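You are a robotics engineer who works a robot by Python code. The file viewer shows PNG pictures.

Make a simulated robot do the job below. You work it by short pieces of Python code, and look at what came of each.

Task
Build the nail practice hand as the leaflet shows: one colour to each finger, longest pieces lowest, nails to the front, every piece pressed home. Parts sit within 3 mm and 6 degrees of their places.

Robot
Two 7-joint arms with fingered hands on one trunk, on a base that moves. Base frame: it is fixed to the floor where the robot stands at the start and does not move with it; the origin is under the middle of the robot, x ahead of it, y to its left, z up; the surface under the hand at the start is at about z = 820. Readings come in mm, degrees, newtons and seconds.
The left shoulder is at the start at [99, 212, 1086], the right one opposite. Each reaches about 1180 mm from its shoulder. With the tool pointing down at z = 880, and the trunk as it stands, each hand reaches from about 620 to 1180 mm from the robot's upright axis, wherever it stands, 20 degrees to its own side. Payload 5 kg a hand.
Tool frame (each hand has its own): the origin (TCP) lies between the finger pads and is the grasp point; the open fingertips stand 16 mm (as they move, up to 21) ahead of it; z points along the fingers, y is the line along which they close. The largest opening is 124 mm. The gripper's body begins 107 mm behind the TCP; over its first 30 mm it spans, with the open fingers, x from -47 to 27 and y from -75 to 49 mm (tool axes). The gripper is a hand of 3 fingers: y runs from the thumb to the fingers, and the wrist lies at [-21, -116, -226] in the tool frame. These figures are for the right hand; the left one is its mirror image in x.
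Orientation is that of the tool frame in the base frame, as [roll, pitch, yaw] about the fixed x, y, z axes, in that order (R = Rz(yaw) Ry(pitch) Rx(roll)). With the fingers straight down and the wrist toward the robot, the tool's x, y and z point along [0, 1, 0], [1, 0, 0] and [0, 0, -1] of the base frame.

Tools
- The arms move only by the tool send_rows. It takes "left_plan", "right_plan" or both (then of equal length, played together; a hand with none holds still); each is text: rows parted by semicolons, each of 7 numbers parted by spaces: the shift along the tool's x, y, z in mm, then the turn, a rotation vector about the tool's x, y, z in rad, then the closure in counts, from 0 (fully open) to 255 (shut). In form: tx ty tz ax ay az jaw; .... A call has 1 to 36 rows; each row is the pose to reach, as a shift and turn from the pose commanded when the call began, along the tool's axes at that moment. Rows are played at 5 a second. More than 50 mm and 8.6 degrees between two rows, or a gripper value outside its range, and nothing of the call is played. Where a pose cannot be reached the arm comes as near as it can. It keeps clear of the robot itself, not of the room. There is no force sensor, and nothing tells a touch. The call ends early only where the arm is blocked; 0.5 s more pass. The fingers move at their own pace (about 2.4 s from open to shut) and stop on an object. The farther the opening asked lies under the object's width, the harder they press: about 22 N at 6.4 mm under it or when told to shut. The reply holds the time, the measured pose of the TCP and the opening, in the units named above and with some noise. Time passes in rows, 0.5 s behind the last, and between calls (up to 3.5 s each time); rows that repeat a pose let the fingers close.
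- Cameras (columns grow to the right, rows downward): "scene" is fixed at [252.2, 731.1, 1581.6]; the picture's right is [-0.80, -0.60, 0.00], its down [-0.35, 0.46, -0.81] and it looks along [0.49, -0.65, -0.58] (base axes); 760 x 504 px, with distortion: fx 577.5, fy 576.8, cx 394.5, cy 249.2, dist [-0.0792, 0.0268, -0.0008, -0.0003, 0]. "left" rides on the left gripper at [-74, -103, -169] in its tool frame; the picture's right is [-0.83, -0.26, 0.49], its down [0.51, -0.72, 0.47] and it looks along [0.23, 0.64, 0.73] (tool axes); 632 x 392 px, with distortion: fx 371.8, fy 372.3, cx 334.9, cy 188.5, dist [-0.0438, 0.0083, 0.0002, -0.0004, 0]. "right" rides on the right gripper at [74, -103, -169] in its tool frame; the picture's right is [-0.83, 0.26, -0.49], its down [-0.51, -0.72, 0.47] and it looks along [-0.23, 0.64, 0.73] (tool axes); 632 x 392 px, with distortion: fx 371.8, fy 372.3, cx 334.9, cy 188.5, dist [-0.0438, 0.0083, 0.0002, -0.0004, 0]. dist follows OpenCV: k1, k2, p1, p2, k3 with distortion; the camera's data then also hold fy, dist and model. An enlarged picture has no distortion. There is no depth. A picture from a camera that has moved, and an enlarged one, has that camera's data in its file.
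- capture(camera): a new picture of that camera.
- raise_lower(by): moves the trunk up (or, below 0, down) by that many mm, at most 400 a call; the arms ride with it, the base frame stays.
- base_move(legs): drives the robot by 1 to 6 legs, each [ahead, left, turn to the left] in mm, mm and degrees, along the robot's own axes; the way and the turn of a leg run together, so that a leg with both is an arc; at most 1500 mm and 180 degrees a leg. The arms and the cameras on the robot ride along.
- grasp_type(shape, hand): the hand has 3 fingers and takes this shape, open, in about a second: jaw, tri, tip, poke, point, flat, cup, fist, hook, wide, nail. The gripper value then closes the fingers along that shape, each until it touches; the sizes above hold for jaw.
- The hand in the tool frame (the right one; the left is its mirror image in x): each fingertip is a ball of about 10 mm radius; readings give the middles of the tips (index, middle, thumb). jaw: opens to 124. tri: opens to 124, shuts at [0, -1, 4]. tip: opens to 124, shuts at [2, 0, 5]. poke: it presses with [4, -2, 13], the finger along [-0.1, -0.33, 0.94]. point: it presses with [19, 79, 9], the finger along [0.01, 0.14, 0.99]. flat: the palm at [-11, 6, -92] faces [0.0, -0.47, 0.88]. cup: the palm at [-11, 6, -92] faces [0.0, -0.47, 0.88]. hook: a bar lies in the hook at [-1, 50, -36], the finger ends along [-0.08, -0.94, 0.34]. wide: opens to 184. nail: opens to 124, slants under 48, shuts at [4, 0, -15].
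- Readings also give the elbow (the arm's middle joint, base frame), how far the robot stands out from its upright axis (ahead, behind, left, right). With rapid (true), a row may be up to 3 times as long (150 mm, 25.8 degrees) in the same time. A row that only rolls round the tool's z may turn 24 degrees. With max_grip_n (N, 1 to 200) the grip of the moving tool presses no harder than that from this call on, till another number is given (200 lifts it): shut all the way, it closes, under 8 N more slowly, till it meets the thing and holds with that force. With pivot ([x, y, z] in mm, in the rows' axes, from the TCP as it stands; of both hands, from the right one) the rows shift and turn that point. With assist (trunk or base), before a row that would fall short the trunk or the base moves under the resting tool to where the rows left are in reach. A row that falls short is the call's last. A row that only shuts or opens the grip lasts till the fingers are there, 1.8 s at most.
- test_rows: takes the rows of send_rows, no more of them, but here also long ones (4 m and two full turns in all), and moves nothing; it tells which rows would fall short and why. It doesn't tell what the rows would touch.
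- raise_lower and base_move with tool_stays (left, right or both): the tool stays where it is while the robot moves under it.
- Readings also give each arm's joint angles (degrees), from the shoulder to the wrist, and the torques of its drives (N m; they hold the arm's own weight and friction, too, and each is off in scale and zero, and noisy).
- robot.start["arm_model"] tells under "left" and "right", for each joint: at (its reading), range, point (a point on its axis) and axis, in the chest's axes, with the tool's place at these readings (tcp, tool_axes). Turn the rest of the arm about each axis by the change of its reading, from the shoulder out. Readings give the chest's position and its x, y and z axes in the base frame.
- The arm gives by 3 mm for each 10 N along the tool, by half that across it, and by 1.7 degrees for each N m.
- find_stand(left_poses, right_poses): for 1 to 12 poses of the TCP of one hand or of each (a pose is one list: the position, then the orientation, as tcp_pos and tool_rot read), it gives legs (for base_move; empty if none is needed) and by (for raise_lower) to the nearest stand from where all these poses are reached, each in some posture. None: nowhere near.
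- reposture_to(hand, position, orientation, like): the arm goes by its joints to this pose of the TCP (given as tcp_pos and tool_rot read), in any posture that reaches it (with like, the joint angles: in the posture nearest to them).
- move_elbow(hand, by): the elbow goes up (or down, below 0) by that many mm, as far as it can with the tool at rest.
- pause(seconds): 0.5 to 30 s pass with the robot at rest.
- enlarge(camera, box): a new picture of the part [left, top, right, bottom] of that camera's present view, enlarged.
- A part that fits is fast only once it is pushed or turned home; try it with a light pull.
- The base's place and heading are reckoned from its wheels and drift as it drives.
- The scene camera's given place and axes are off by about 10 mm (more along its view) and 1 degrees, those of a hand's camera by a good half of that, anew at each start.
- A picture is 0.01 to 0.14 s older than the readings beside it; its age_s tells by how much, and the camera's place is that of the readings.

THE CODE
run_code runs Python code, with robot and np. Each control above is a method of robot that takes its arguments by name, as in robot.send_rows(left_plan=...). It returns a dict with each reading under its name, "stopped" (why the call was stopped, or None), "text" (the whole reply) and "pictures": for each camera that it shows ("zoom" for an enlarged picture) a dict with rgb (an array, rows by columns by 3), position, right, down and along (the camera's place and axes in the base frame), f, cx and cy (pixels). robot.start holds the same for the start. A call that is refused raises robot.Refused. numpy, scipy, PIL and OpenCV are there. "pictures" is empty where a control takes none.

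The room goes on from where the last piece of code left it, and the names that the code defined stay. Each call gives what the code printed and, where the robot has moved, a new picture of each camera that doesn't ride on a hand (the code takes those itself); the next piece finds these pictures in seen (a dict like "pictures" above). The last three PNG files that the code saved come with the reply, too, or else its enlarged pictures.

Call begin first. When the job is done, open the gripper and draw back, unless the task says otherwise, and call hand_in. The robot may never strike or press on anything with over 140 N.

Request:
begin()

```text
The code runs in /workdir/runs/start0.
time_s: 0.0
left_tcp_pos: [736.9, 217.5, 1093.0]
left_tool_rot: [-180.0, 0.0, 90.0]
left_grip_width: 123.6
left_shape: jaw
left_fingertips: [[-9.0, 71.0, 3.6], [16.6, 70.8, 4.9], [-0.1, -72.0, 2.2]]
left_joint angles: [107.7, 39.2, -32.7, 112.4, 55.4, -115.2, 43.9]
left_joint torques: [38.74, 2.33, 16.5, -1.06, -0.65, 0.66, 0.11]
left_elbow: [470.9, 500.2, 992.9]
right_tcp_pos: [546.6, -426.6, 1116.8]
right_tool_rot: [-179.9, 0.1, 90.1]
right_grip_width: 123.8
right_shape: jaw
right_fingertips: [[9.4, 71.2, 4.1], [-15.7, 71.8, 5.3], [-0.2, -71.7, 2.2]]
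right_joint angles: [37.5, 92.4, 34.9, 126.3, -88.8, 88.2, -142.3]
right_joint torques: [9.87, 37.25, 11.73, -5.53, -0.99, -0.75, 0.31]
right_elbow: [127.9, -688.9, 1128.7]
trunk travel left (down, up): [-275.0, 288.0]
robot x, y, heading: [-0.5, -2.5, -0.1]
stands out: [833.0, 297.0, 595.0, 771.0]
chest position: [82.9, -0.5, 1098.9]
chest axes: [[0.8074, 0.0, -0.59], [0.0, 1.0, 0.0], [0.59, 0.0, 0.8074]]
at 0 s; pictures: scene
```

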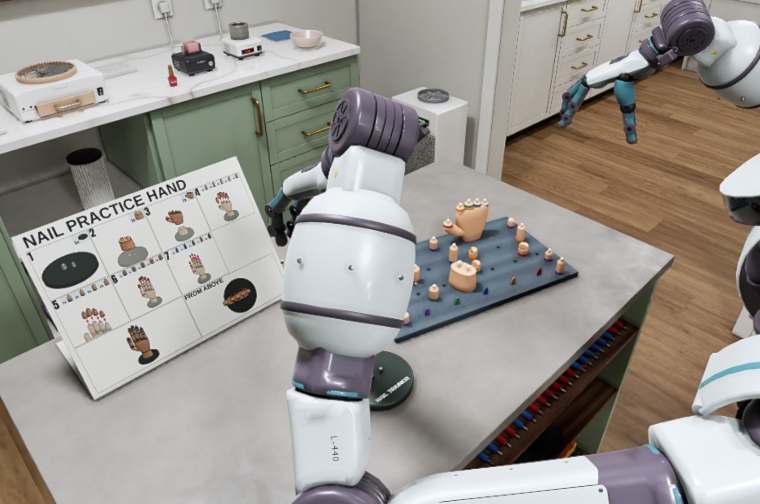

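```python
from PIL import Image
import os, json
def save(p,name):
    Image.fromarray(p['rgb']).save(name)
r=robot.enlarge(camera='scene',box=[0,140,310,410]); print(r['text']); save(r['pictures']['zoom'],'a.png')
r=robot.capture(camera='left'); save(r['pictures']['left'],'b.png'); print({k:v for k,v in r['pictures']['left'].items() if k!='rgb'})
r=robot.capture(camera='right'); save(r['pictures']['right'],'c.png')
print(robot.start.keys())
print(robot.start['arm_model'])
```

```text
1.80 times; it has an f, cx and cy of its own
{'position': array([ 633.7,  141.8, 1262.5]), 'right': array([-0.2601, -0.8303, -0.4928]), 'down': array([-0.722 ,  0.5061, -0.4717]), 'along': array([ 0.641 ,  0.2332, -0.7312]), 'f': 371.8, 'cx': 334.9, 'cy': 188.5, 'fy': 372.3, 'dist': array([-0.0438,  0.0083,  0.0002, -0.0004,  0.    ]), 'model': 'radial', 'age_s': 0.03}
dict_keys(['stopped', 'text', 'time_s', 'left_tcp_pos', 'left_tool_rot', 'left_grip_width', 'left_shape', 'left_fingertips', 'left_joint angles', 'left_joint torques', 'left_elbow', 'right_tcp_pos', 'right_tool_rot', 'right_grip_width', 'right_shape', 'right_fingertips', 'right_joint angles', 'right_joint torques', 'right_elbow', 'trunk travel left (down, up)', 'robot x, y, heading', 'stands out', 'chest position', 'chest axes', 'pictures', 'arm_model'])
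{'left': {'at': [107.75, 39.24, -32.67, 112.4, 55.36, -115.17, 43.91], 'range': [[-66.0, 170.0], [-23.0, 147.0], [-147.0, 147.0], [2.0, 144.0], [-164.0, 164.0], [-115.0, 115.0], [-172.0, 172.0]], 'point': [[20.0, 127.9, 0.0], [20.0, 211.7, 0.0], [125.9, 302.5, 33.9], [375.4, 499.3, 145.5], [370.0, 425.9, 271.3], [304.6, 237.4, 495.8], [357.3, 237.4, 479.9]], 'axis': [[0.0, -1.0, 0.0], [-0.3049, 0.0, 0.9524], [-0.7377, -0.6325, -0.2361], [0.6717, -0.652, -0.3518], [0.2177, 0.6276, -0.7475], [-0.2009, -0.7206, -0.6636], [-0.957, -0.0002, 0.29]], 'slides': [False, False, False, False, False, False, False], 'tcp': [531.2, 216.1, 382.0], 'tool_axes': [[-0.0003, 1.0, -0.0002], [0.8075, 0.0004, 0.5898], [0.5898, 0.0, -0.8075]]}, 'right': {'at': [37.55, 92.43, 34.91, 126.31, -88.8, 88.23, -142.33], 'range': [[-66.0, 170.0], [-23.0, 147.0], [-147.0, 147.0], [2.0, 144.0], [-164.0, 164.0], [-115.0, 115.0], [-172.0, 172.0]], 'point': [[20.0, -128.0, 0.0], [20.0, -211.7, 0.0], [16.3, -355.1, 4.8], [18.5, -688.8, 50.3], [60.7, -630.9, 177.2], [138.2, -447.3, 401.9], [190.9, -447.3, 385.9]], 'axis': [[0.0, -1.0, 0.0], [-0.7928, 0.0, -0.6095], [-0.0258, -0.9991, 0.0335], [-0.9531, 0.0347, 0.3007], [0.2583, 0.6112, 0.7481], [-0.1777, 0.7913, -0.5851], [0.9571, 0.0008, -0.2898]], 'slides': [False, False, False, False, False, False, False], 'tcp': [364.8, -425.8, 288.1], 'tool_axes': [[-0.0009, 1.0, -0.0002], [0.8074, 0.0008, 0.59], [0.59, 0.0003, -0.8074]]}}
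at 0 s; pictures: a.png, b.png, c.png
```

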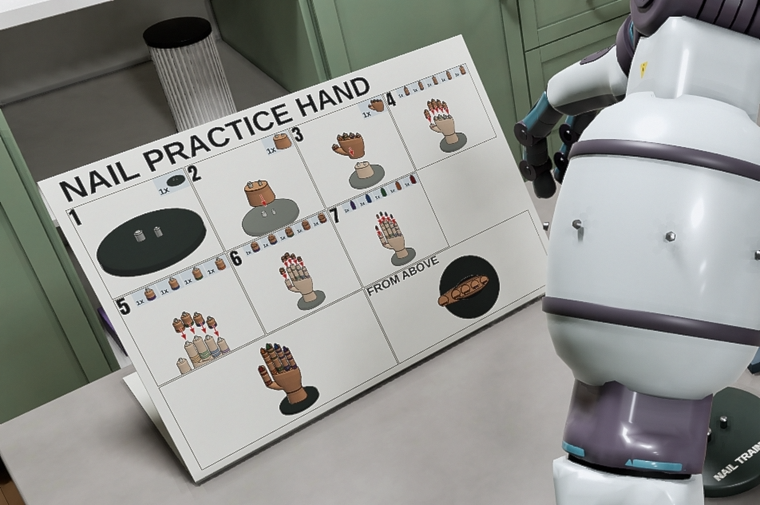

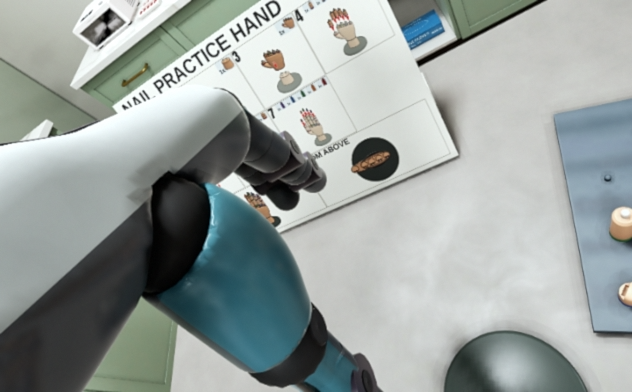

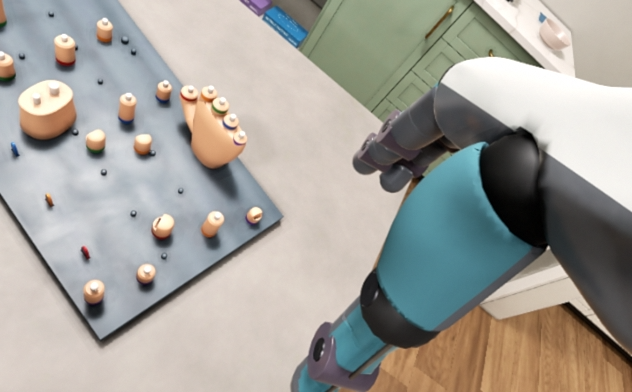

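```python
def zoom(cam,box,name=None):
    r=robot.enlarge(camera=cam,box=box); p=r['pictures']['zoom']
    if name: save(p,name)
    return p
zoom('scene',[20,205,150,305],'a.png')
zoom('scene',[125,165,255,255],'b.png')
zoom('scene',[45,260,175,350],'c.png')
```

```text
at 0 s; pictures: a.png, b.png, c.png
```

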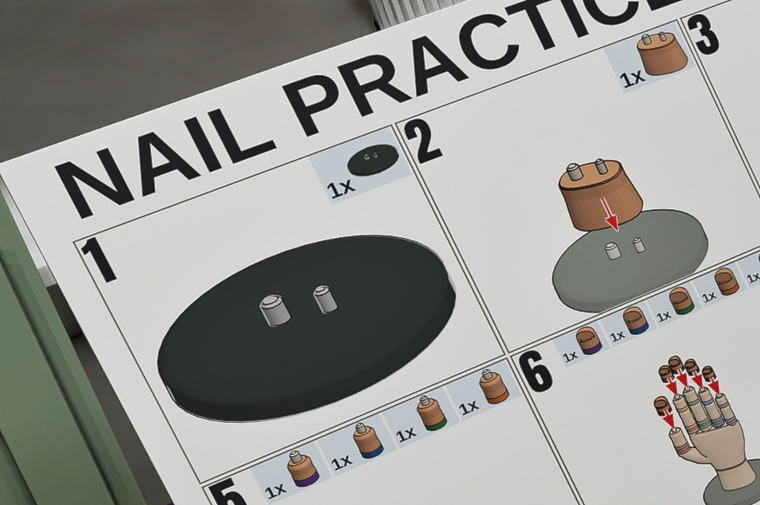

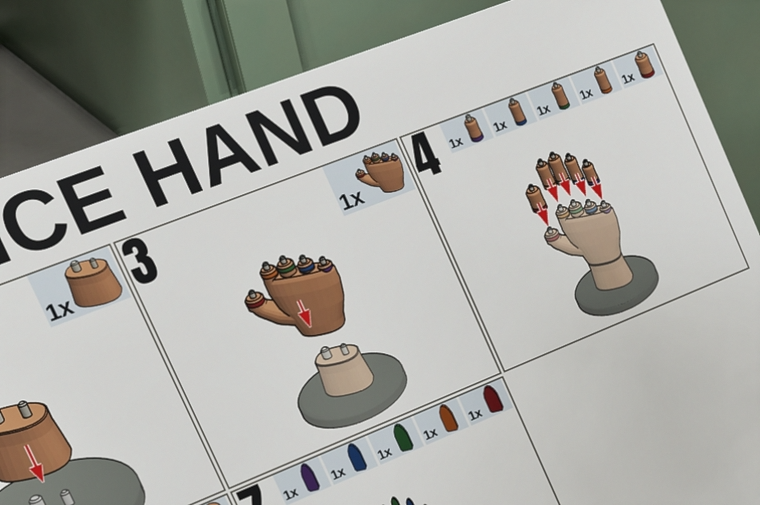

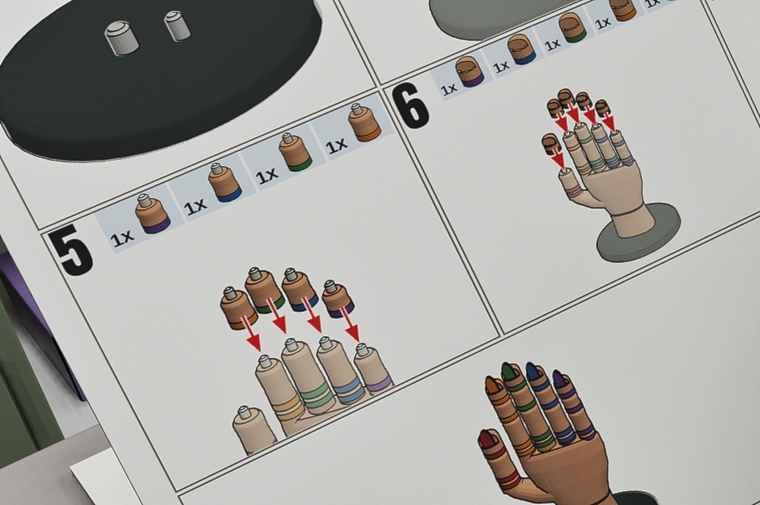

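```python
zoom('scene',[105,315,185,375],'a.png')
zoom('scene',[190,265,270,325],'b.png')
zoom('scene',[150,228,235,293],'c.png')
```

```text
at 0 s; pictures: a.png, b.png, c.png
```

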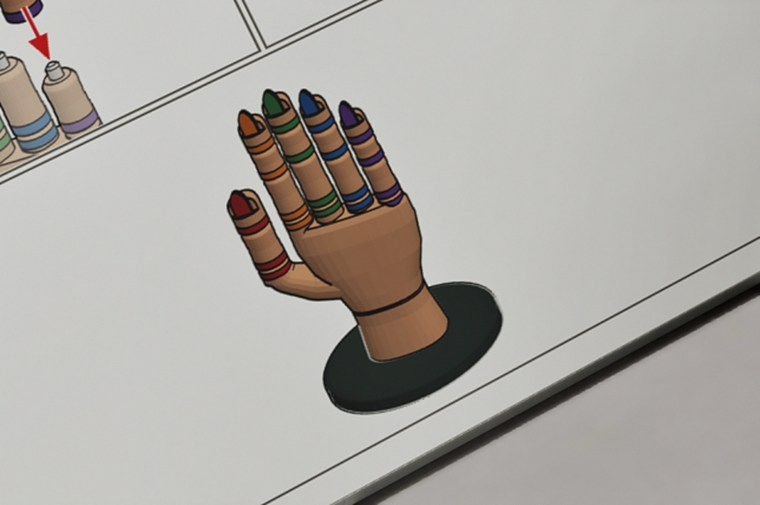

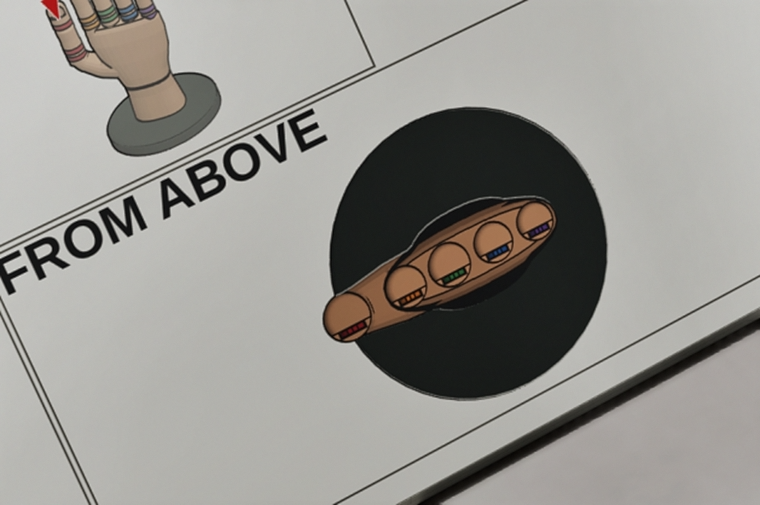

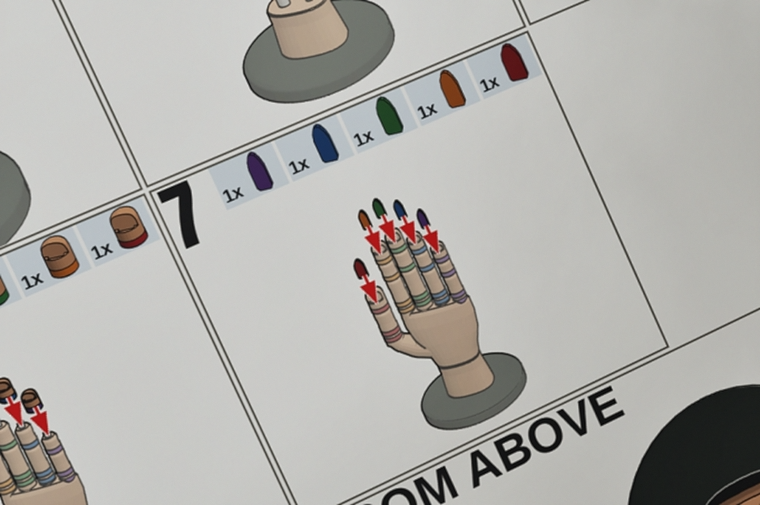

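```python
zoom('scene',[385,185,595,345],'a.png')
zoom('right',[0,0,300,200],'b.png')
zoom('right',[0,160,300,360],'c.png')
```

```text
at 0 s; pictures: a.png, b.png, c.png
```

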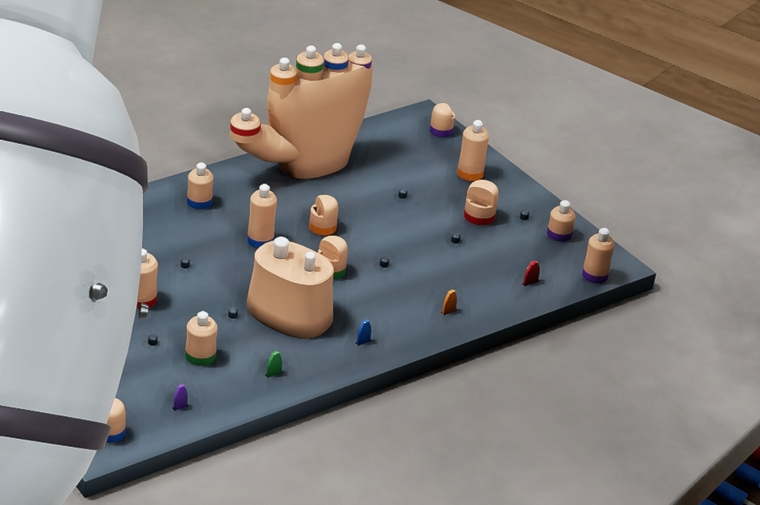

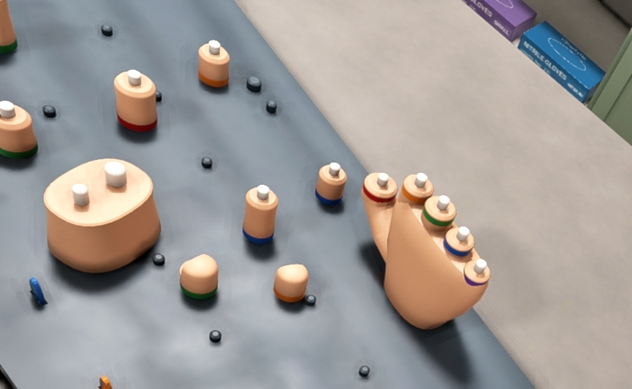

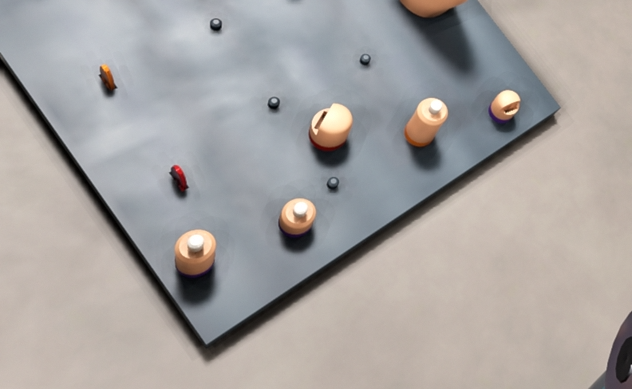

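```python
import time, cv2, pickle
from scipy.spatial.transform import Rotation as Rot
np.set_printoptions(precision=2,suppress=True,linewidth=160)
def ray(p,uv):
    u,v=uv
    fy=p.get('fy',p['f'])
    x=(u-p['cx'])/p['f']; y=(v-p['cy'])/fy
    if p.get('dist') is not None and np.any(p['dist']):
        K=np.array([[p['f'],0,p['cx']],[0,fy,p['cy']],[0,0,1.]])
        x,y=cv2.undistortPoints(np.array([[[u,v]]],float),K,np.array(p['dist'],float))[0,0]
    d=np.array(p['right'])*x+np.array(p['down'])*y+np.array(p['along'])
    return np.array(p['position'],float),d/np.linalg.norm(d)
def onz(p,uv,z):
    o,d=ray(p,uv); return o+d*(z-o[2])/d[2]
S=robot.start['pictures']['scene']
for n,uv in dict(c1=(578,273),c2=(504,212),c3=(396,340),base=(385,378),lf1=(95,400),lf2=(283,297),t1=(673,257),t2=(450,160),t3=(470,467)).items():
    print(n,onz(S,uv,825))
z=zoom('right',[0,160,300,360]); print({k:v for k,v in z.items() if k!='rgb'})
r=robot.capture(camera='right'); print(r.keys(), r['text'])
```

```text
c1 [ 522.49 -284.4   825.  ]
c2 [ 769.33 -409.58  825.  ]
c3 [714.25 112.64 825.  ]
base [673.56 198.54 825.  ]
lf1 [1029.94  535.35  825.  ]
lf2 [971.17 152.17 825.  ]
t1 [ 370.76 -470.91  825.  ]
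t2 [1030.75 -570.19  825.  ]
t3 [464.73 261.83 825.  ]
{'position': array([ 443.5, -352.4, 1283.8]), 'right': array([ 0.26, -0.83,  0.49]), 'down': array([-0.72, -0.51, -0.47]), 'along': array([ 0.64, -0.23, -0.73]), 'f': 698.7, 'cx': 657.0, 'cy': 55.1, 'age_s': 0.045}
dict_keys(['stopped', 'text', 'taken', 'pictures']) taken
at 0 s; pictures: 014_zoom.png
```

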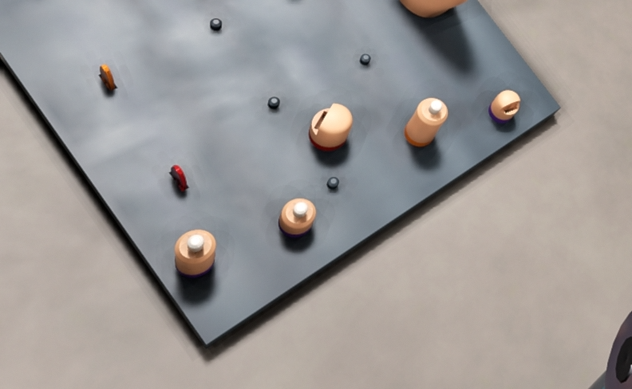

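```python
lib = r'''
import numpy as np, cv2, time, pickle
from PIL import Image, ImageDraw
from scipy.spatial.transform import Rotation as Rot
def rpy2R(a): return Rot.from_euler('xyz',a,degrees=True).as_matrix()
def R2rpy(R): return Rot.from_matrix(R).as_euler('xyz',degrees=True)
def Rz(d): return Rot.from_euler('z',d,degrees=True).as_matrix()
def Ry(d): return Rot.from_euler('y',d,degrees=True).as_matrix()
def Rx(d): return Rot.from_euler('x',d,degrees=True).as_matrix()
def rv(R): return Rot.from_matrix(R).as_rotvec()
def vr(v): return Rot.from_rotvec(v).as_matrix()
RD=np.array([[0,1,0],[1,0,0],[0,0,-1.]])
def pose(r,h): return np.array(r[h+'_tcp_pos'],float), rpy2R(r[h+'_tool_rot'])
'''
open('lib0.py','w').write(lib); exec(lib)
for i in range(5):
    r=robot.pause(seconds=0.5); print(r['left_tcp_pos'],r['left_tool_rot'],r['right_tcp_pos'],r['right_tool_rot'],r['right_joint torques'])
print(r['text'])
def P6(p,R): return [float(x) for x in list(p)+list(R2rpy(R))]
pts=[[560,-290,850],[760,-380,850],[700,90,850],[520,80,850],[673,198,880],[673,198,1080]]
print(robot.find_stand(right_poses=[P6(p,RD) for p in pts])['text'])
print(robot.find_stand(left_poses=[P6(p,RD) for p in pts])['text'])
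```

```text
[736.8, 217.5, 1092.9] [-180.0, 0.0, 90.0] [546.6, -426.6, 1116.7] [-179.9, 0.1, 90.1] [10.55, 37.34, 12.03, -6.05, -0.81, -0.66, 0.39]
[736.9, 217.4, 1093.0] [-180.0, 0.0, 90.0] [546.6, -426.6, 1116.8] [-179.9, 0.1, 90.1] [10.34, 37.44, 11.24, -5.09, -0.84, -0.76, 0.24]
[736.9, 217.4, 1093.0] [-180.0, 0.0, 90.0] [546.6, -426.6, 1116.8] [-179.9, 0.1, 90.1] [10.4, 37.81, 11.7, -5.51, -0.91, -0.77, 0.31]
[736.8, 217.4, 1093.0] [-180.0, 0.0, 90.0] [546.6, -426.6, 1116.8] [-179.9, 0.1, 90.1] [9.72, 36.67, 11.63, -6.23, -0.78, -0.69, 0.31]
[736.9, 217.5, 1093.0] [-180.0, 0.0, 90.0] [546.6, -426.6, 1116.8] [-179.9, 0.1, 90.1] [10.91, 37.6, 11.79, -5.83, -0.83, -0.83, 0.28]
time_s: 2.5
left_tcp_pos: [736.9, 217.5, 1093.0]
left_tool_rot: [-180.0, 0.0, 90.0]
left_grip_width: 123.6
left_shape: jaw
left_fingertips: [[-9.0, 71.0, 3.6], [16.6, 70.8, 4.9], [-0.1, -72.0, 2.2]]
left_joint angles: [107.7, 39.2, -32.7, 112.4, 55.4, -115.2, 43.9]
left_joint torques: [38.21, 2.14, 16.2, -1.62, -0.58, 0.6, 0.12]
left_elbow: [470.9, 500.2, 992.9]
right_tcp_pos: [546.6, -426.6, 1116.8]
right_tool_rot: [-179.9, 0.1, 90.1]
right_grip_width: 123.9
right_shape: jaw
right_fingertips: [[9.4, 71.2, 4.1], [-15.7, 71.8, 5.3], [-0.2, -71.7, 2.2]]
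right_joint angles: [37.5, 92.4, 34.9, 126.3, -88.8, 88.2, -142.3]
right_joint torques: [10.91, 37.6, 11.79, -5.83, -0.83, -0.83, 0.28]
right_elbow: [127.9, -688.9, 1128.7]
trunk travel left (down, up): [-275.0, 288.0]
robot x, y, heading: [-0.5, -2.5, -0.1]
stands out: [833.0, 297.0, 595.0, 771.0]
chest position: [82.9, -0.5, 1098.9]
chest axes: [[0.8074, 0.0, -0.59], [0.0, 1.0, 0.0], [0.59, 0.0, 0.8074]]
legs: []
by: 100.0
legs: [[-75.0, -150.0, 0.0]]
by: 0.0
at 3 s; pictures: scene
```

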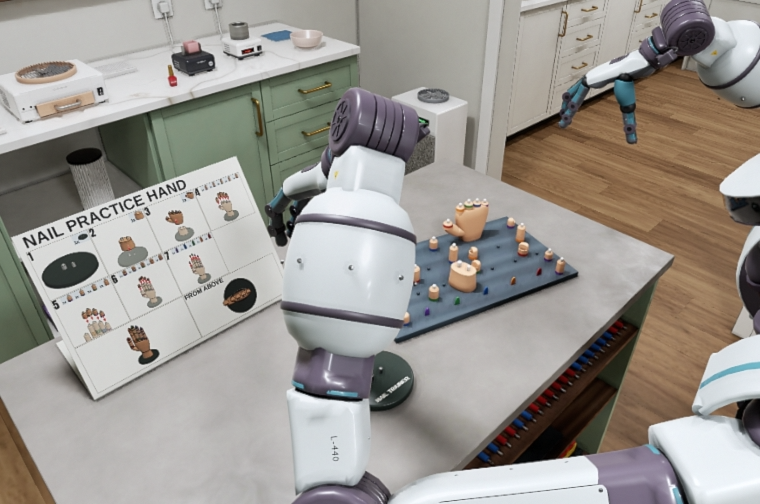

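```python
lib = r'''
from scipy.optimize import least_squares
AM=robot.start['arm_model']
def fk_chest(h,q,allj=False):
    m=AM[h]; R=np.eye(3); t=np.zeros(3); J=[]
    for i in range(7):
        a=np.array(m['axis'][i]); a=a/np.linalg.norm(a); p=np.array(m['point'][i])
        J.append((R@p+t,R@a))
        Ri=vr(a*np.radians(q[i]-m['at'][i])); ti=p-Ri@p
        t=R@ti+t; R=R@Ri
    T=np.array(m['tool_axes']).T
    if allj: return R@np.array(m['tcp'])+t, R@T, J
    return R@np.array(m['tcp'])+t, R@T
def chest(r): return np.array(r['chest position']), np.array(r['chest axes']).T
def fk(h,q,ch):
    p,R=fk_chest(h,q); return ch[1]@p+ch[0], ch[1]@R
def jac(h,q,ch):
    p,R,J=fk_chest(h,q,True)
    Jm=np.array([np.r_[ch[1]@np.cross(a,p-o),ch[1]@a] for o,a in J]).T
    return ch[1]@p+ch[0], ch[1]@R, Jm, [ch[1]@o+ch[0] for o,a in J]
def ik(h,p,R,ch,q0,wm=1.0,it=60):
    rg=np.array(AM[h]['range']); mid=rg.mean(1); half=(rg[:,1]-rg[:,0])/2
    q=np.array(q0,float)
    for k in range(it):
        pp,RR,Jm,_=jac(h,q,ch)
        e=np.r_[p-pp,200*rv(R@RR.T)]; Jw=Jm.copy(); Jw[3:]*=200
        Ji=Jw.T@np.linalg.inv(Jw@Jw.T+25*np.eye(6))
        dq=np.degrees(Ji@e)
        u=(q-mid)/half; g=-wm*10*u**5
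        dq=dq+(np.eye(7)-np.linalg.pinv(Jw)@Jw)@g*(k<it-8)
        s=np.abs(dq).max()
        if s>15: dq*=15/s
        q=np.clip(q+dq,rg[:,0],rg[:,1])
    pp,RR=fk(h,q,ch)
    err=np.linalg.norm(p-pp)+200*np.linalg.norm(rv(R@RR.T))
    return q,err,np.minimum(q-rg[:,0],rg[:,1]-q).min()
ST={'r':None}
CMD={}
JAW={'left':0,'right':0}
def upd(r):
    if 'left_tcp_pos' in r: ST['r']=r
    return r
def cur(h): return pose(ST['r'],h)
def resync(h=None):
    for k in ([h] if h else ['left','right']): CMD[k]=cur(k)
def interp(p0,R0,p1,R1,step,astep,ease=False):
    w=rv(R0.T@R1); n=max(1,int(np.ceil(max(np.linalg.norm(p1-p0)/step,np.degrees(np.linalg.norm(w))/astep)-1e-6)))
    return [(p0+(p1-p0)*k/n,R0@vr(w*k/n)) for k in range(1,n+1)]
def rows_txt(h,seq):
    p0,R0=CMD[h]
    return '; '.join(' '.join('%.3f'%x for x in R0.T@(p-p0))+' '+' '.join('%.5f'%x for x in rv(R0.T@R))+' %d'%j for p,R,j in seq)
def play(h,seq,quiet=False,**kw):
    r=None
    for i in range(0,len(seq),36):
        s=seq[i:i+36]
        r=upd(robot.send_rows(**{h+'_plan':rows_txt(h,s)},**kw))
        CMD[h]=(s[-1][0].copy(),s[-1][1].copy()); JAW[h]=s[-1][2]
        if r['stopped']:
            print('STOPPED',r['stopped']); resync(h); break
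    return r
def path(h,wps,step=30,astep=6,jaw=None):
    p0,R0=CMD[h]; seq=[]; j=JAW[h] if jaw is None else jaw
    for p,R in wps:
        p=p0 if p is None else np.array(p,float); R=R0 if R is None else R
        seq+=[(a,b,j) for a,b in interp(p0,R0,p,R,step,astep)]; p0,R0=p,R
    return seq
def err(h):
    p,R=cur(h); return p-CMD[h][0], np.degrees(rv(R@CMD[h][1].T))
def rep(h):
    p,R=cur(h); e=err(h); r=ST['r']
    print(h,'p',p,'rpy',R2rpy(R),'err',e[0],e[1],'w',r[h+'_grip_width'],'q',r[h+'_joint angles'],'t',r['time_s'])
def go(h,p=None,R=None,step=30,astep=6,jaw=None,hold=0,quiet=False,**kw):
    seq=path(h,[(p,R)],step,astep,jaw); seq+=[seq[-1]]*hold
    r=play(h,seq,**kw)
    if not quiet: rep(h)
    return r
def test(h,wps,step=50,astep=8.5):
    seq=path(h,wps,step,astep)
    if len(seq)>36: seq=[seq[int(round(k))] for k in np.linspace(0,len(seq)-1,36)]
    return robot.test_rows(**{h+'_plan':rows_txt(h,seq)})['text']
def save(p,name): Image.fromarray(p['rgb'] if isinstance(p,dict) else p).save(name)
def cap(cam,name=None):
    p=robot.capture(camera=cam)['pictures'][cam]
    p['cam']=cam
    if cam!='scene': p['tcp']=cur(cam)
    if name: save(p,name)
    return p
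def zoom(cam,box,name=None):
    p=robot.enlarge(camera=cam,box=[int(round(b)) for b in box])['pictures']['zoom']
    p['cam']=cam
    if cam!='scene': p['tcp']=cur(cam)
    if name: save(p,name)
    return p
'''
open('lib1.py','w').write(lib); exec(lib)
upd(r); resync()
for h in ['left','right']:
    print(fk(h,r[h+'_joint angles'],chest(r)))
print(test('left',[([700,480,1200],RD)]))
print(test('left',[([650,480,1150],Rz(-20)@RD)]))
```

```text
(array([ 736.99,  215.09, 1093.05]), array([[ 0.,  1., -0.],
       [ 1., -0.,  0.],
       [ 0., -0., -1.]]))
(array([ 547.59, -426.27, 1115.79]), array([[-0.,  1., -0.],
       [ 1.,  0.,  0.],
       [ 0., -0., -1.]]))
every row is in reach
left fingertips at the last pose, as now bent (base frame): [[771.0, 470.0, 1196.0], [771.0, 495.0, 1195.0], [628.0, 479.0, 1198.0]]
every row is in reach
left fingertips at the last pose, as now bent (base frame): [[714.0, 446.0, 1146.0], [722.0, 469.0, 1145.0], [582.0, 503.0, 1148.0]]
at 3 s; pictures: scene
```

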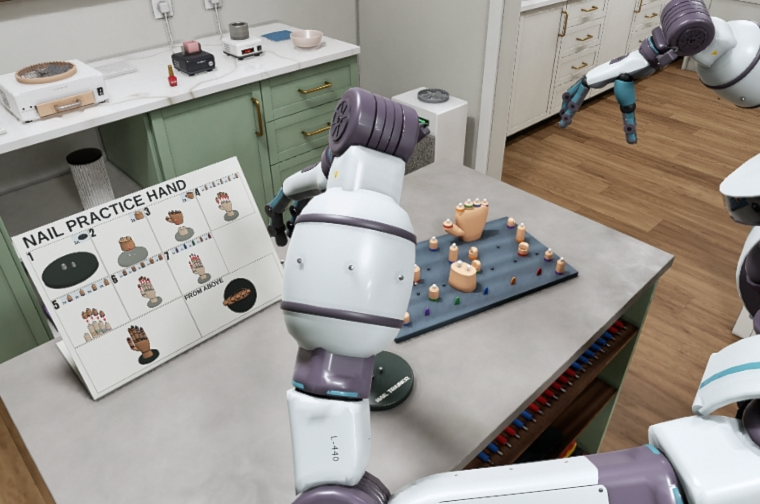

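```python
r=go('left',[720,260,1180],RD)
r=go('left',[680,450,1180],Rz(-10)@RD)
cap('left','a.png')
print(r['text'])
```

```text
left p [ 718.1  259.2 1179.3] rpy [180.   0.  90.] err [-1.9 -0.8 -0.7] [ 0.  0. -0.] w 123.6 q [119.0, 44.9, -36.3, 108.1, 65.2, -115.3, 43.2] t 3.9
left p [ 679.6  448.7 1181.3] rpy [-180.     0.1   80. ] err [-0.4 -1.3  1.3] [-0.1   0.02 -0.  ] w 123.6 q [123.0, 69.6, -43.6, 102.5, 84.5, -98.2, 19.4] t 5.9
time_s: 5.9
left_tcp_pos: [679.6, 448.7, 1181.3]
left_tool_rot: [-180.0, 0.1, 80.0]
left_grip_width: 123.6
left_shape: jaw
left_fingertips: [[-9.0, 71.0, 3.6], [16.6, 70.8, 4.9], [-0.1, -72.0, 2.2]]
left_joint angles: [123.0, 69.6, -43.6, 102.5, 84.5, -98.2, 19.4]
left_joint torques: [26.92, -0.19, 17.02, -4.09, -0.25, 0.78, 0.09]
left_elbow: [288.2, 651.6, 1105.6]
right_tcp_pos: [546.8, -426.8, 1116.6]
right_tool_rot: [-179.9, 0.1, 90.1]
right_grip_width: 123.9
right_shape: jaw
right_fingertips: [[9.4, 71.2, 4.1], [-15.7, 71.8, 5.3], [-0.2, -71.7, 2.2]]
right_joint angles: [37.5, 92.3, 34.8, 126.4, -89.0, 88.2, -142.3]
right_joint torques: [8.64, 38.28, 11.34, -5.33, -0.91, -0.79, 0.21]
right_elbow: [127.9, -688.9, 1128.7]
left joints allow a turn about the tool's z of: [100.0, -70.0]
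trunk travel left (down, up): [-275.0, 288.0]
robot x, y, heading: [-0.5, -2.5, -0.1]
stands out: [779.0, 297.0, 740.0, 771.0]
chest position: [82.1, -1.0, 1099.5]
chest axes: [[0.808, 0.0001, -0.5891], [0.0001, 1.0, 0.0002], [0.5891, -0.0002, 0.808]]
at 6 s; pictures: scene, a.png
```

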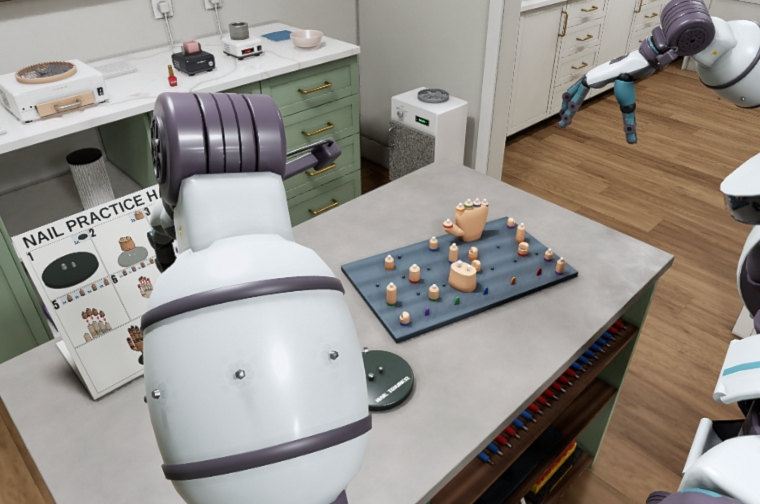

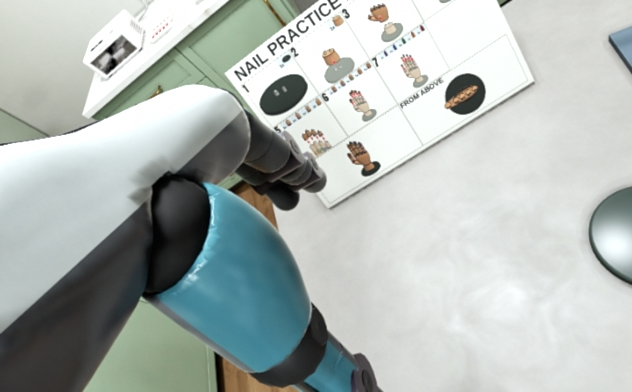

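```python
r=go('left',[680,480,1020],Rz(-10)@RD)
r=upd(robot.raise_lower(by=150)); print(r['text']); resync()
zoom('scene',[330,185,595,360],'a.png')
```

```text
left p [ 681.1  477.1 1020.5] rpy [-179.9    0.    80.1] err [ 1.1 -2.9  0.5] [0.02 0.1  0.1 ] w 123.6 q [103.9, 81.6, -45.4, 110.4, 83.7, -77.1, 17.7] t 7.7
time_s: 10.1
left_tcp_pos: [680.9, 477.7, 1170.4]
left_tool_rot: [179.8, 0.1, 80.0]
left_grip_width: 123.6
left_shape: jaw
left_fingertips: [[-9.0, 71.0, 3.6], [16.6, 70.8, 4.9], [-0.1, -72.0, 2.2]]
left_joint angles: [81.3, 72.4, -24.2, 107.0, 77.4, -86.3, 15.3]
left_joint torques: [26.57, 16.31, 20.2, -0.95, -0.15, 0.7, 0.02]
left_elbow: [219.5, 660.1, 1161.1]
right_tcp_pos: [547.0, -426.4, 1264.6]
right_tool_rot: [179.9, -0.3, 90.1]
right_grip_width: 123.9
right_shape: jaw
right_fingertips: [[9.4, 71.2, 4.1], [-15.7, 71.8, 5.3], [-0.2, -71.7, 2.2]]
right_joint angles: [39.6, 100.7, 18.6, 123.3, -85.6, 78.6, -143.1]
right_joint torques: [10.62, 36.32, 12.66, -6.73, -0.86, -0.62, 0.34]
right_elbow: [84.8, -680.2, 1335.5]
trunk travel left (down, up): [-425.0, 138.0]
robot x, y, heading: [-0.5, -2.5, -0.1]
stands out: [779.0, 262.0, 751.0, 769.0]
chest position: [56.5, -0.6, 1238.3]
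chest axes: [[0.8834, 0.0001, -0.4686], [0.0, 1.0, 0.0002], [0.4686, -0.0002, 0.8834]]
at 10 s; pictures: scene, a.png
```

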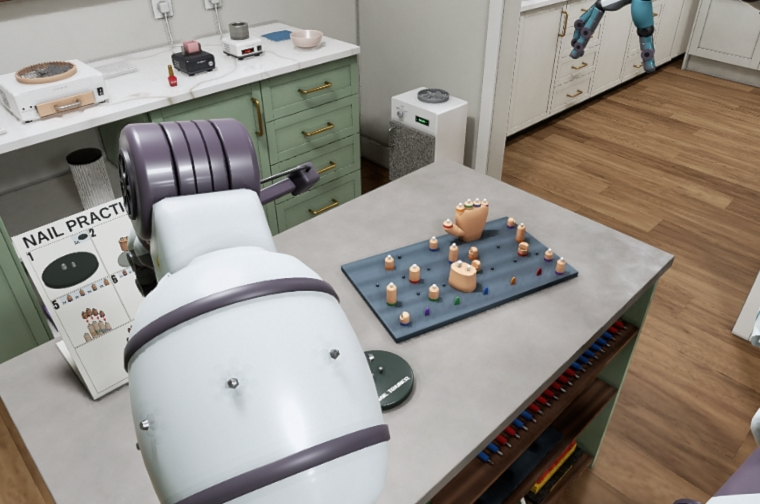

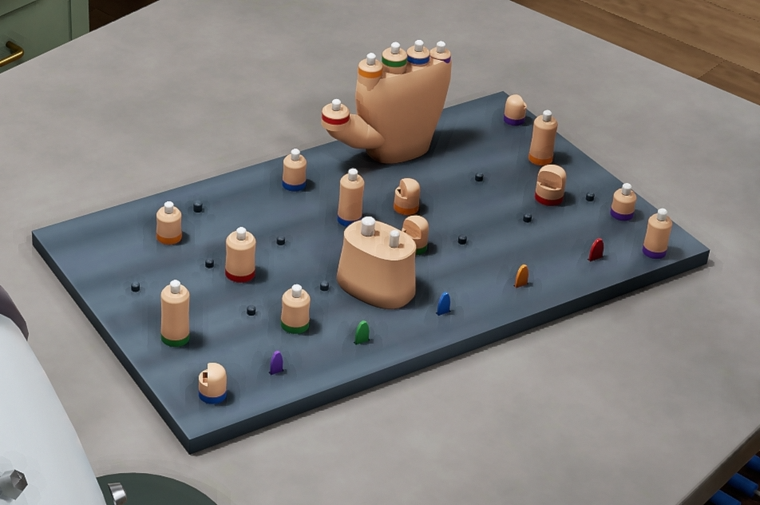

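```python
S=cap('scene')
for n,uv in dict(c1=(578,273),c2=(504,216),c3=(396,338),c4=(342,266)).items(): print(n,onz(S,uv,835))
ch=chest(ST['r']); q0=ST['r']['right_joint angles']
pts=[[550,-280,860],[750,-370,860],[900,0,870],[700,70,860],[673,198,880],[673,198,1090]]
for dx,dy in [(0,0),(-100,0),(-100,100),(-150,150),(-50,150),(0,200)]:
    print('base',dx,dy)
    for yaw in [-70,-25,0,25,65]:
        o=[]
        for p in pts:
            q,e,m=ik('right',np.array(p)-[dx,dy,0],Rz(yaw)@RD,ch,[60,60,30,100,-70,80,-120+0])
            o.append('%5.0f/%3.0f'%(e,m))
        print('   yaw',yaw,' '.join(o))
```

```text
c1 [ 518.92 -270.97  835.  ]
c2 [ 753.68 -378.01  835.  ]
c3 [711.27 116.65 835.  ]
c4 [935.19  10.8  835.  ]
base 0 0
   yaw -70     0/ 10     0/ 20     0/ 21     0/ 18     0/ 14     0/ 10
   yaw -25     0/  5     0/ 25     0/ 38     0/ 28     0/ 24     0/ 22
   yaw 0     0/  6     0/ 34     0/ 37     0/ 28     0/ 31     0/ 31
   yaw 25     0/ 10     0/  3     0/ 32     0/ 29     0/ 31     0/ 38
   yaw 65   156/  0   251/  0   172/  0     0/  1     0/ 16     0/ 10
base -100 0
   yaw -70     0/ 15     0/ 26    11/ 12     0/ 18     0/ 11     0/  9
   yaw -25     0/ 18     0/ 30     0/ 31     0/ 34     0/ 23     0/ 25
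   yaw 0     0/ 19     0/ 35     0/ 37     0/ 31     0/ 30     0/ 32
   yaw 25     0/ 22    24/  0     0/ 11     0/ 37     0/ 36     0/ 37
   yaw 65   177/  0   296/  0   274/  0    76/  0    19/  0    22/  0
base -100 100
   yaw -70     0/ 15     0/ 30     0/ 25     0/ 20     0/ 17     0/ 12
   yaw -25     0/ 21     0/ 33     0/ 41     0/ 34     0/ 31     0/ 25
   yaw 0     0/ 23     0/ 22     0/ 44     0/ 29     0/ 33     0/ 35
   yaw 25     0/  7    98/  0     0/  4     0/ 38     0/ 36     0/ 44
   yaw 65   231/  0   365/  0   311/  0   114/  0    44/  0    40/  0
base -150 150
   yaw -70     0/ 19     0/ 36    19/  2     0/ 21     0/ 18     0/ 13
   yaw -25     0/ 24     0/ 39     0/ 38     0/ 33     0/ 34     0/ 27
   yaw 0     0/ 33     0/  9     0/ 30     0/ 32     0/ 33     0/ 38
   yaw 25    18/  0   160/  0    64/  0     0/ 32     0/ 40     0/ 37
   yaw 65   267/  0   408/  0   354/  1   165/  0    98/  0    82/  0
base -50 150
   yaw -70     0/ 14     0/ 29     0/ 26     0/ 19     0/ 18     0/ 12
   yaw -25     0/ 17     0/ 32     0/ 37     0/ 31     0/ 29     0/ 23
   yaw 0     0/ 20     0/ 18     0/ 41     0/ 26     0/ 29     0/ 32
   yaw 25     0/  1   115/  0     0/ 10     0/ 35     0/ 32     0/ 35
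   yaw 65   249/  0   361/  0   269/  0   106/  0    22/  0    26/  0
base 0 200
   yaw -70     0/ 16     0/ 29     0/ 24     0/ 18     0/ 18     0/ 12
   yaw -25     0/ 14     0/ 33     0/ 33     0/ 27     0/ 26     0/ 21
   yaw 0     0/ 18     0/ 12     0/ 38     0/ 23     0/ 26     0/ 24
   yaw 25    43/  0   137/  0     0/ 12     0/ 28     0/ 26     0/ 25
   yaw 65   270/  0   367/  0   243/  0   106/  0     9/  0    17/  0
at 10 s; pictures: none, as the robot has not moved
```

```python
r=upd(robot.base_move(legs=[[-80,0,0]])); print(r['text']); resync()
print(test('right',[([640,-200,1100],Rz(-10)@RD)]))
```

```text
time_s: 11.7
left_tcp_pos: [604.9, 477.4, 1169.3]
left_tool_rot: [-179.9, 0.1, 80.1]
left_grip_width: 123.6
left_shape: jaw
left_fingertips: [[-9.0, 71.0, 3.6], [16.6, 70.8, 4.9], [-0.1, -72.0, 2.2]]
left_joint angles: [81.4, 72.4, -24.2, 106.9, 77.5, -86.4, 15.2]
left_joint torques: [26.69, 17.04, 20.43, -1.72, -0.16, 0.72, 0.05]
left_elbow: [147.5, 662.5, 1163.9]
right_tcp_pos: [472.2, -426.3, 1264.9]
right_tool_rot: [-179.9, 0.2, 90.1]
right_grip_width: 124.0
right_shape: jaw
right_fingertips: [[9.4, 71.2, 4.1], [-15.7, 71.8, 5.3], [-0.2, -71.7, 2.2]]
right_joint angles: [39.4, 101.1, 18.6, 123.3, -85.5, 78.5, -143.2]
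right_joint torques: [10.05, 37.07, 12.97, -7.36, -0.78, -0.82, 0.33]
right_elbow: [8.8, -678.6, 1338.4]
trunk travel left (down, up): [-424.0, 139.0]
robot x, y, heading: [-74.2, 1.7, 0.2]
stands out: [780.0, 261.0, 751.0, 768.0]
chest position: [-18.3, -0.8, 1238.4]
chest axes: [[0.8829, -0.0005, -0.4695], [0.0007, 1.0, 0.0001], [0.4695, -0.0004, 0.8829]]
every row is in reach
right fingertips at the last pose, as now bent (base frame): [[710.0, -203.0, 1097.0], [706.0, -228.0, 1096.0], [567.0, -187.0, 1099.0]]
at 12 s; pictures: scene
```

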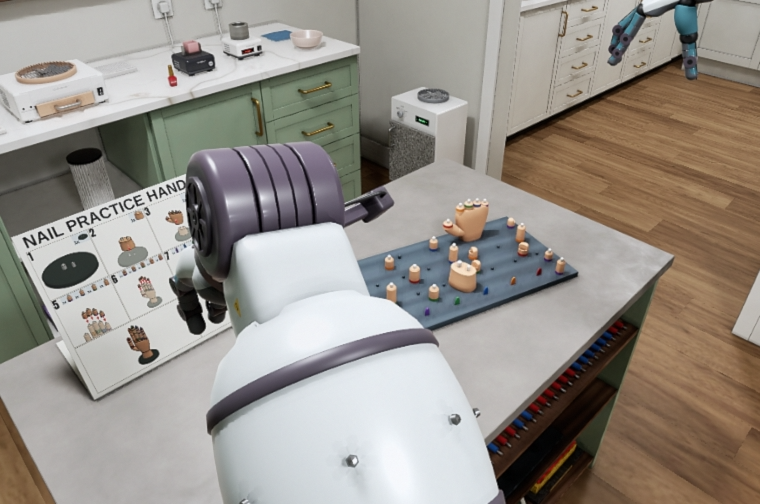

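```python
r=go('left',[620,560,980],Rz(-10)@RD)
r=go('right',[620,-230,1080],Rz(-10)@RD)
cap('right','a.png')
```

```text
left p [617.9 559.2 977.3] rpy [-179.9    0.1   80.1] err [-2.1 -0.8 -2.7] [-0.08  0.12  0.1 ] w 123.6 q [57.3, 80.0, -25.1, 100.7, 78.9, -59.2, 5.8] t 13.7
right p [ 618.8 -230.4 1081.4] rpy [180.    0.   80.1] err [-1.2 -0.4  1.4] [-0.  -0.   0.1] w 124.0 q [-9.6, 135.3, 34.6, 122.0, -107.1, 52.7, -93.1] t 16.7
at 17 s; pictures: scene, a.png
```

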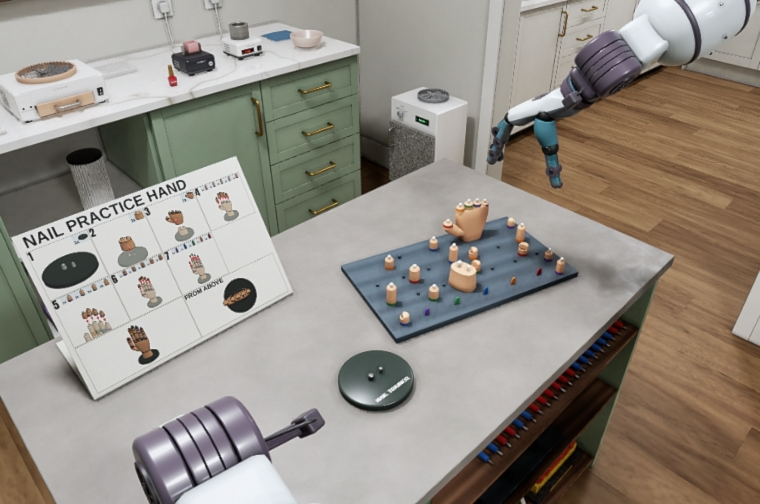

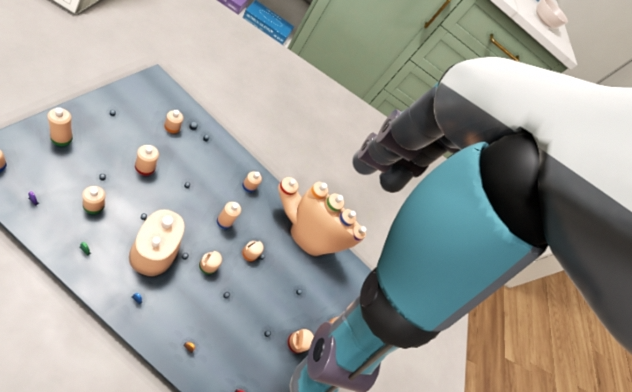

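```python
lib = r'''
INTR={'left':(371.8,372.3,334.9,188.5,632,392),'right':(371.8,372.3,334.9,188.5,632,392),'scene':(577.5,576.8,394.5,249.2,760,504)}
def mosaic(cam,box,k=3,name=None):
    f,fy,cx,cy,W,H=INTR[cam]
    l,t,r_,b=box; tw,th=W/k,H/k
    nx=max(1,int(np.ceil((r_-l-4)/(tw*0.9)))); ny=max(1,int(np.ceil((b-t-4)/(th*0.9))))
    if r_-l<=tw: nx=1
    if b-t<=th: ny=1
    xs=np.linspace(l,r_-tw,nx) if nx>1 else [min(max(0,(l+r_-tw)/2),W-tw)]
    ys=np.linspace(t,b-th,ny) if ny>1 else [min(max(0,(t+b-th)/2),H-th)]
    tiles=[zoom(cam,[x,y,x+tw,y+th]) for y in ys for x in xs]
    F=f*k
    lo=np.min([[-p['cx']/p['f'],-p['cy']/p['f']] for p in tiles],0)
    hi=np.max([[(p['rgb'].shape[1]-1-p['cx'])/p['f'],(p['rgb'].shape[0]-1-p['cy'])/p['f']] for p in tiles],0)
    w,h=((hi-lo)*F).astype(int)+1; CX,CY=-lo*F
    acc=np.zeros((h,w,3)); wt=np.zeros((h,w))+1e-6
    for p in tiles:
        s=F/p['f']; M=np.array([[s,0,CX-s*p['cx']],[0,s,CY-s*p['cy']]])
        hh,ww=p['rgb'].shape[:2]
        m=np.minimum.outer(np.minimum(np.arange(hh),np.arange(hh)[::-1]),np.minimum(np.arange(ww),np.arange(ww)[::-1])).astype(np.float32)
        m=np.clip(m,0.01,12)
        wi=cv2.warpAffine(m,M,(w,h)); acc+=cv2.warpAffine(p['rgb'],M,(w,h),flags=cv2.INTER_CUBIC,borderMode=cv2.BORDER_REPLICATE)*wi[...,None]; wt+=wi
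    o=dict(tiles[0]); o.update(rgb=np.clip(acc/wt[...,None],0,255).astype(np.uint8),f=F,cx=CX,cy=CY)
    if name: save(o,name)
    return o
'''
open('lib2.py','w').write(lib); exec(lib)
for i in range(3):
    upd(robot.pause(seconds=1)); rep('right'); rep('left')
t=time.time()
V={}
V['r1']=mosaic('right',[0,50,400,392],3,'a.png'); print(time.time()-t, V['r1']['rgb'].shape)
p=zoom('right',[100,100,300,224]); print({k:v for k,v in p.items() if k!='rgb'}); 
np.set_printoptions(precision=4); print(p['right'],p['down'],p['along'],p['position']); np.set_printoptions(precision=2)
```

```text
right p [ 619.  -230.4 1081.4] rpy [180.   -0.1  80.2] err [-1.  -0.4  1.4] [ 0.1  -0.02  0.2 ] w 124.0 q [-9.6, 135.4, 34.6, 122.0, -107.0, 52.7, -93.2] t 17.7
left p [618.3 559.4 977.5] rpy [-179.9    0.1   80.1] err [-1.7 -0.6 -2.5] [-0.08  0.12  0.1 ] w 123.6 q [58.7, 80.4, -26.9, 100.7, 79.2, -58.7, 5.9] t 17.7
right p [ 619.1 -230.4 1081.3] rpy [180.    0.   80.2] err [-0.9 -0.4  1.3] [-0.  -0.   0.2] w 124.0 q [-9.6, 135.4, 34.6, 122.0, -107.0, 52.7, -93.2] t 18.7
left p [618.4 559.5 977.4] rpy [-179.9    0.1   80.1] err [-1.6 -0.5 -2.6] [-0.08  0.12  0.1 ] w 123.6 q [58.7, 80.4, -26.9, 100.7, 79.2, -58.7, 5.9] t 18.7
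right p [ 619.1 -230.4 1081.3] rpy [180.    0.   80.2] err [-0.9 -0.4  1.3] [-0.  -0.   0.2] w 124.0 q [-9.6, 135.4, 34.6, 122.0, -107.0, 52.7, -93.2] t 19.7
left p [618.4 559.4 977.4] rpy [-179.9    0.1   80.1] err [-1.6 -0.6 -2.6] [-0.08  0.12  0.1 ] w 123.6 q [58.7, 80.4, -26.9, 100.7, 79.2, -58.7, 5.9] t 19.7
10.516555547714233 (1066, 1250, 3)
{'position': array([ 529.4, -139.4, 1250.7]), 'right': array([ 0.11, -0.86,  0.49]), 'down': array([-0.8 , -0.37, -0.47]), 'along': array([ 0.59, -0.34, -0.73]), 'f': 1148.4, 'cx': 739.2, 'cy': 278.1, 'age_s': 0.024, 'cam': 'right', 'tcp': (array([ 619.1, -230.4, 1081.3]), array([[ 0.17,  0.99,  0.  ],
       [ 0.99, -0.17, -0.  ],
       [ 0.  ,  0.  , -1.  ]]))}
[ 0.1146 -0.8646  0.4893] [-0.7982 -0.3733 -0.4728] [ 0.5914 -0.3363 -0.7329] [ 529.4 -139.4 1250.7]
at 20 s; pictures: scene, a.png
```

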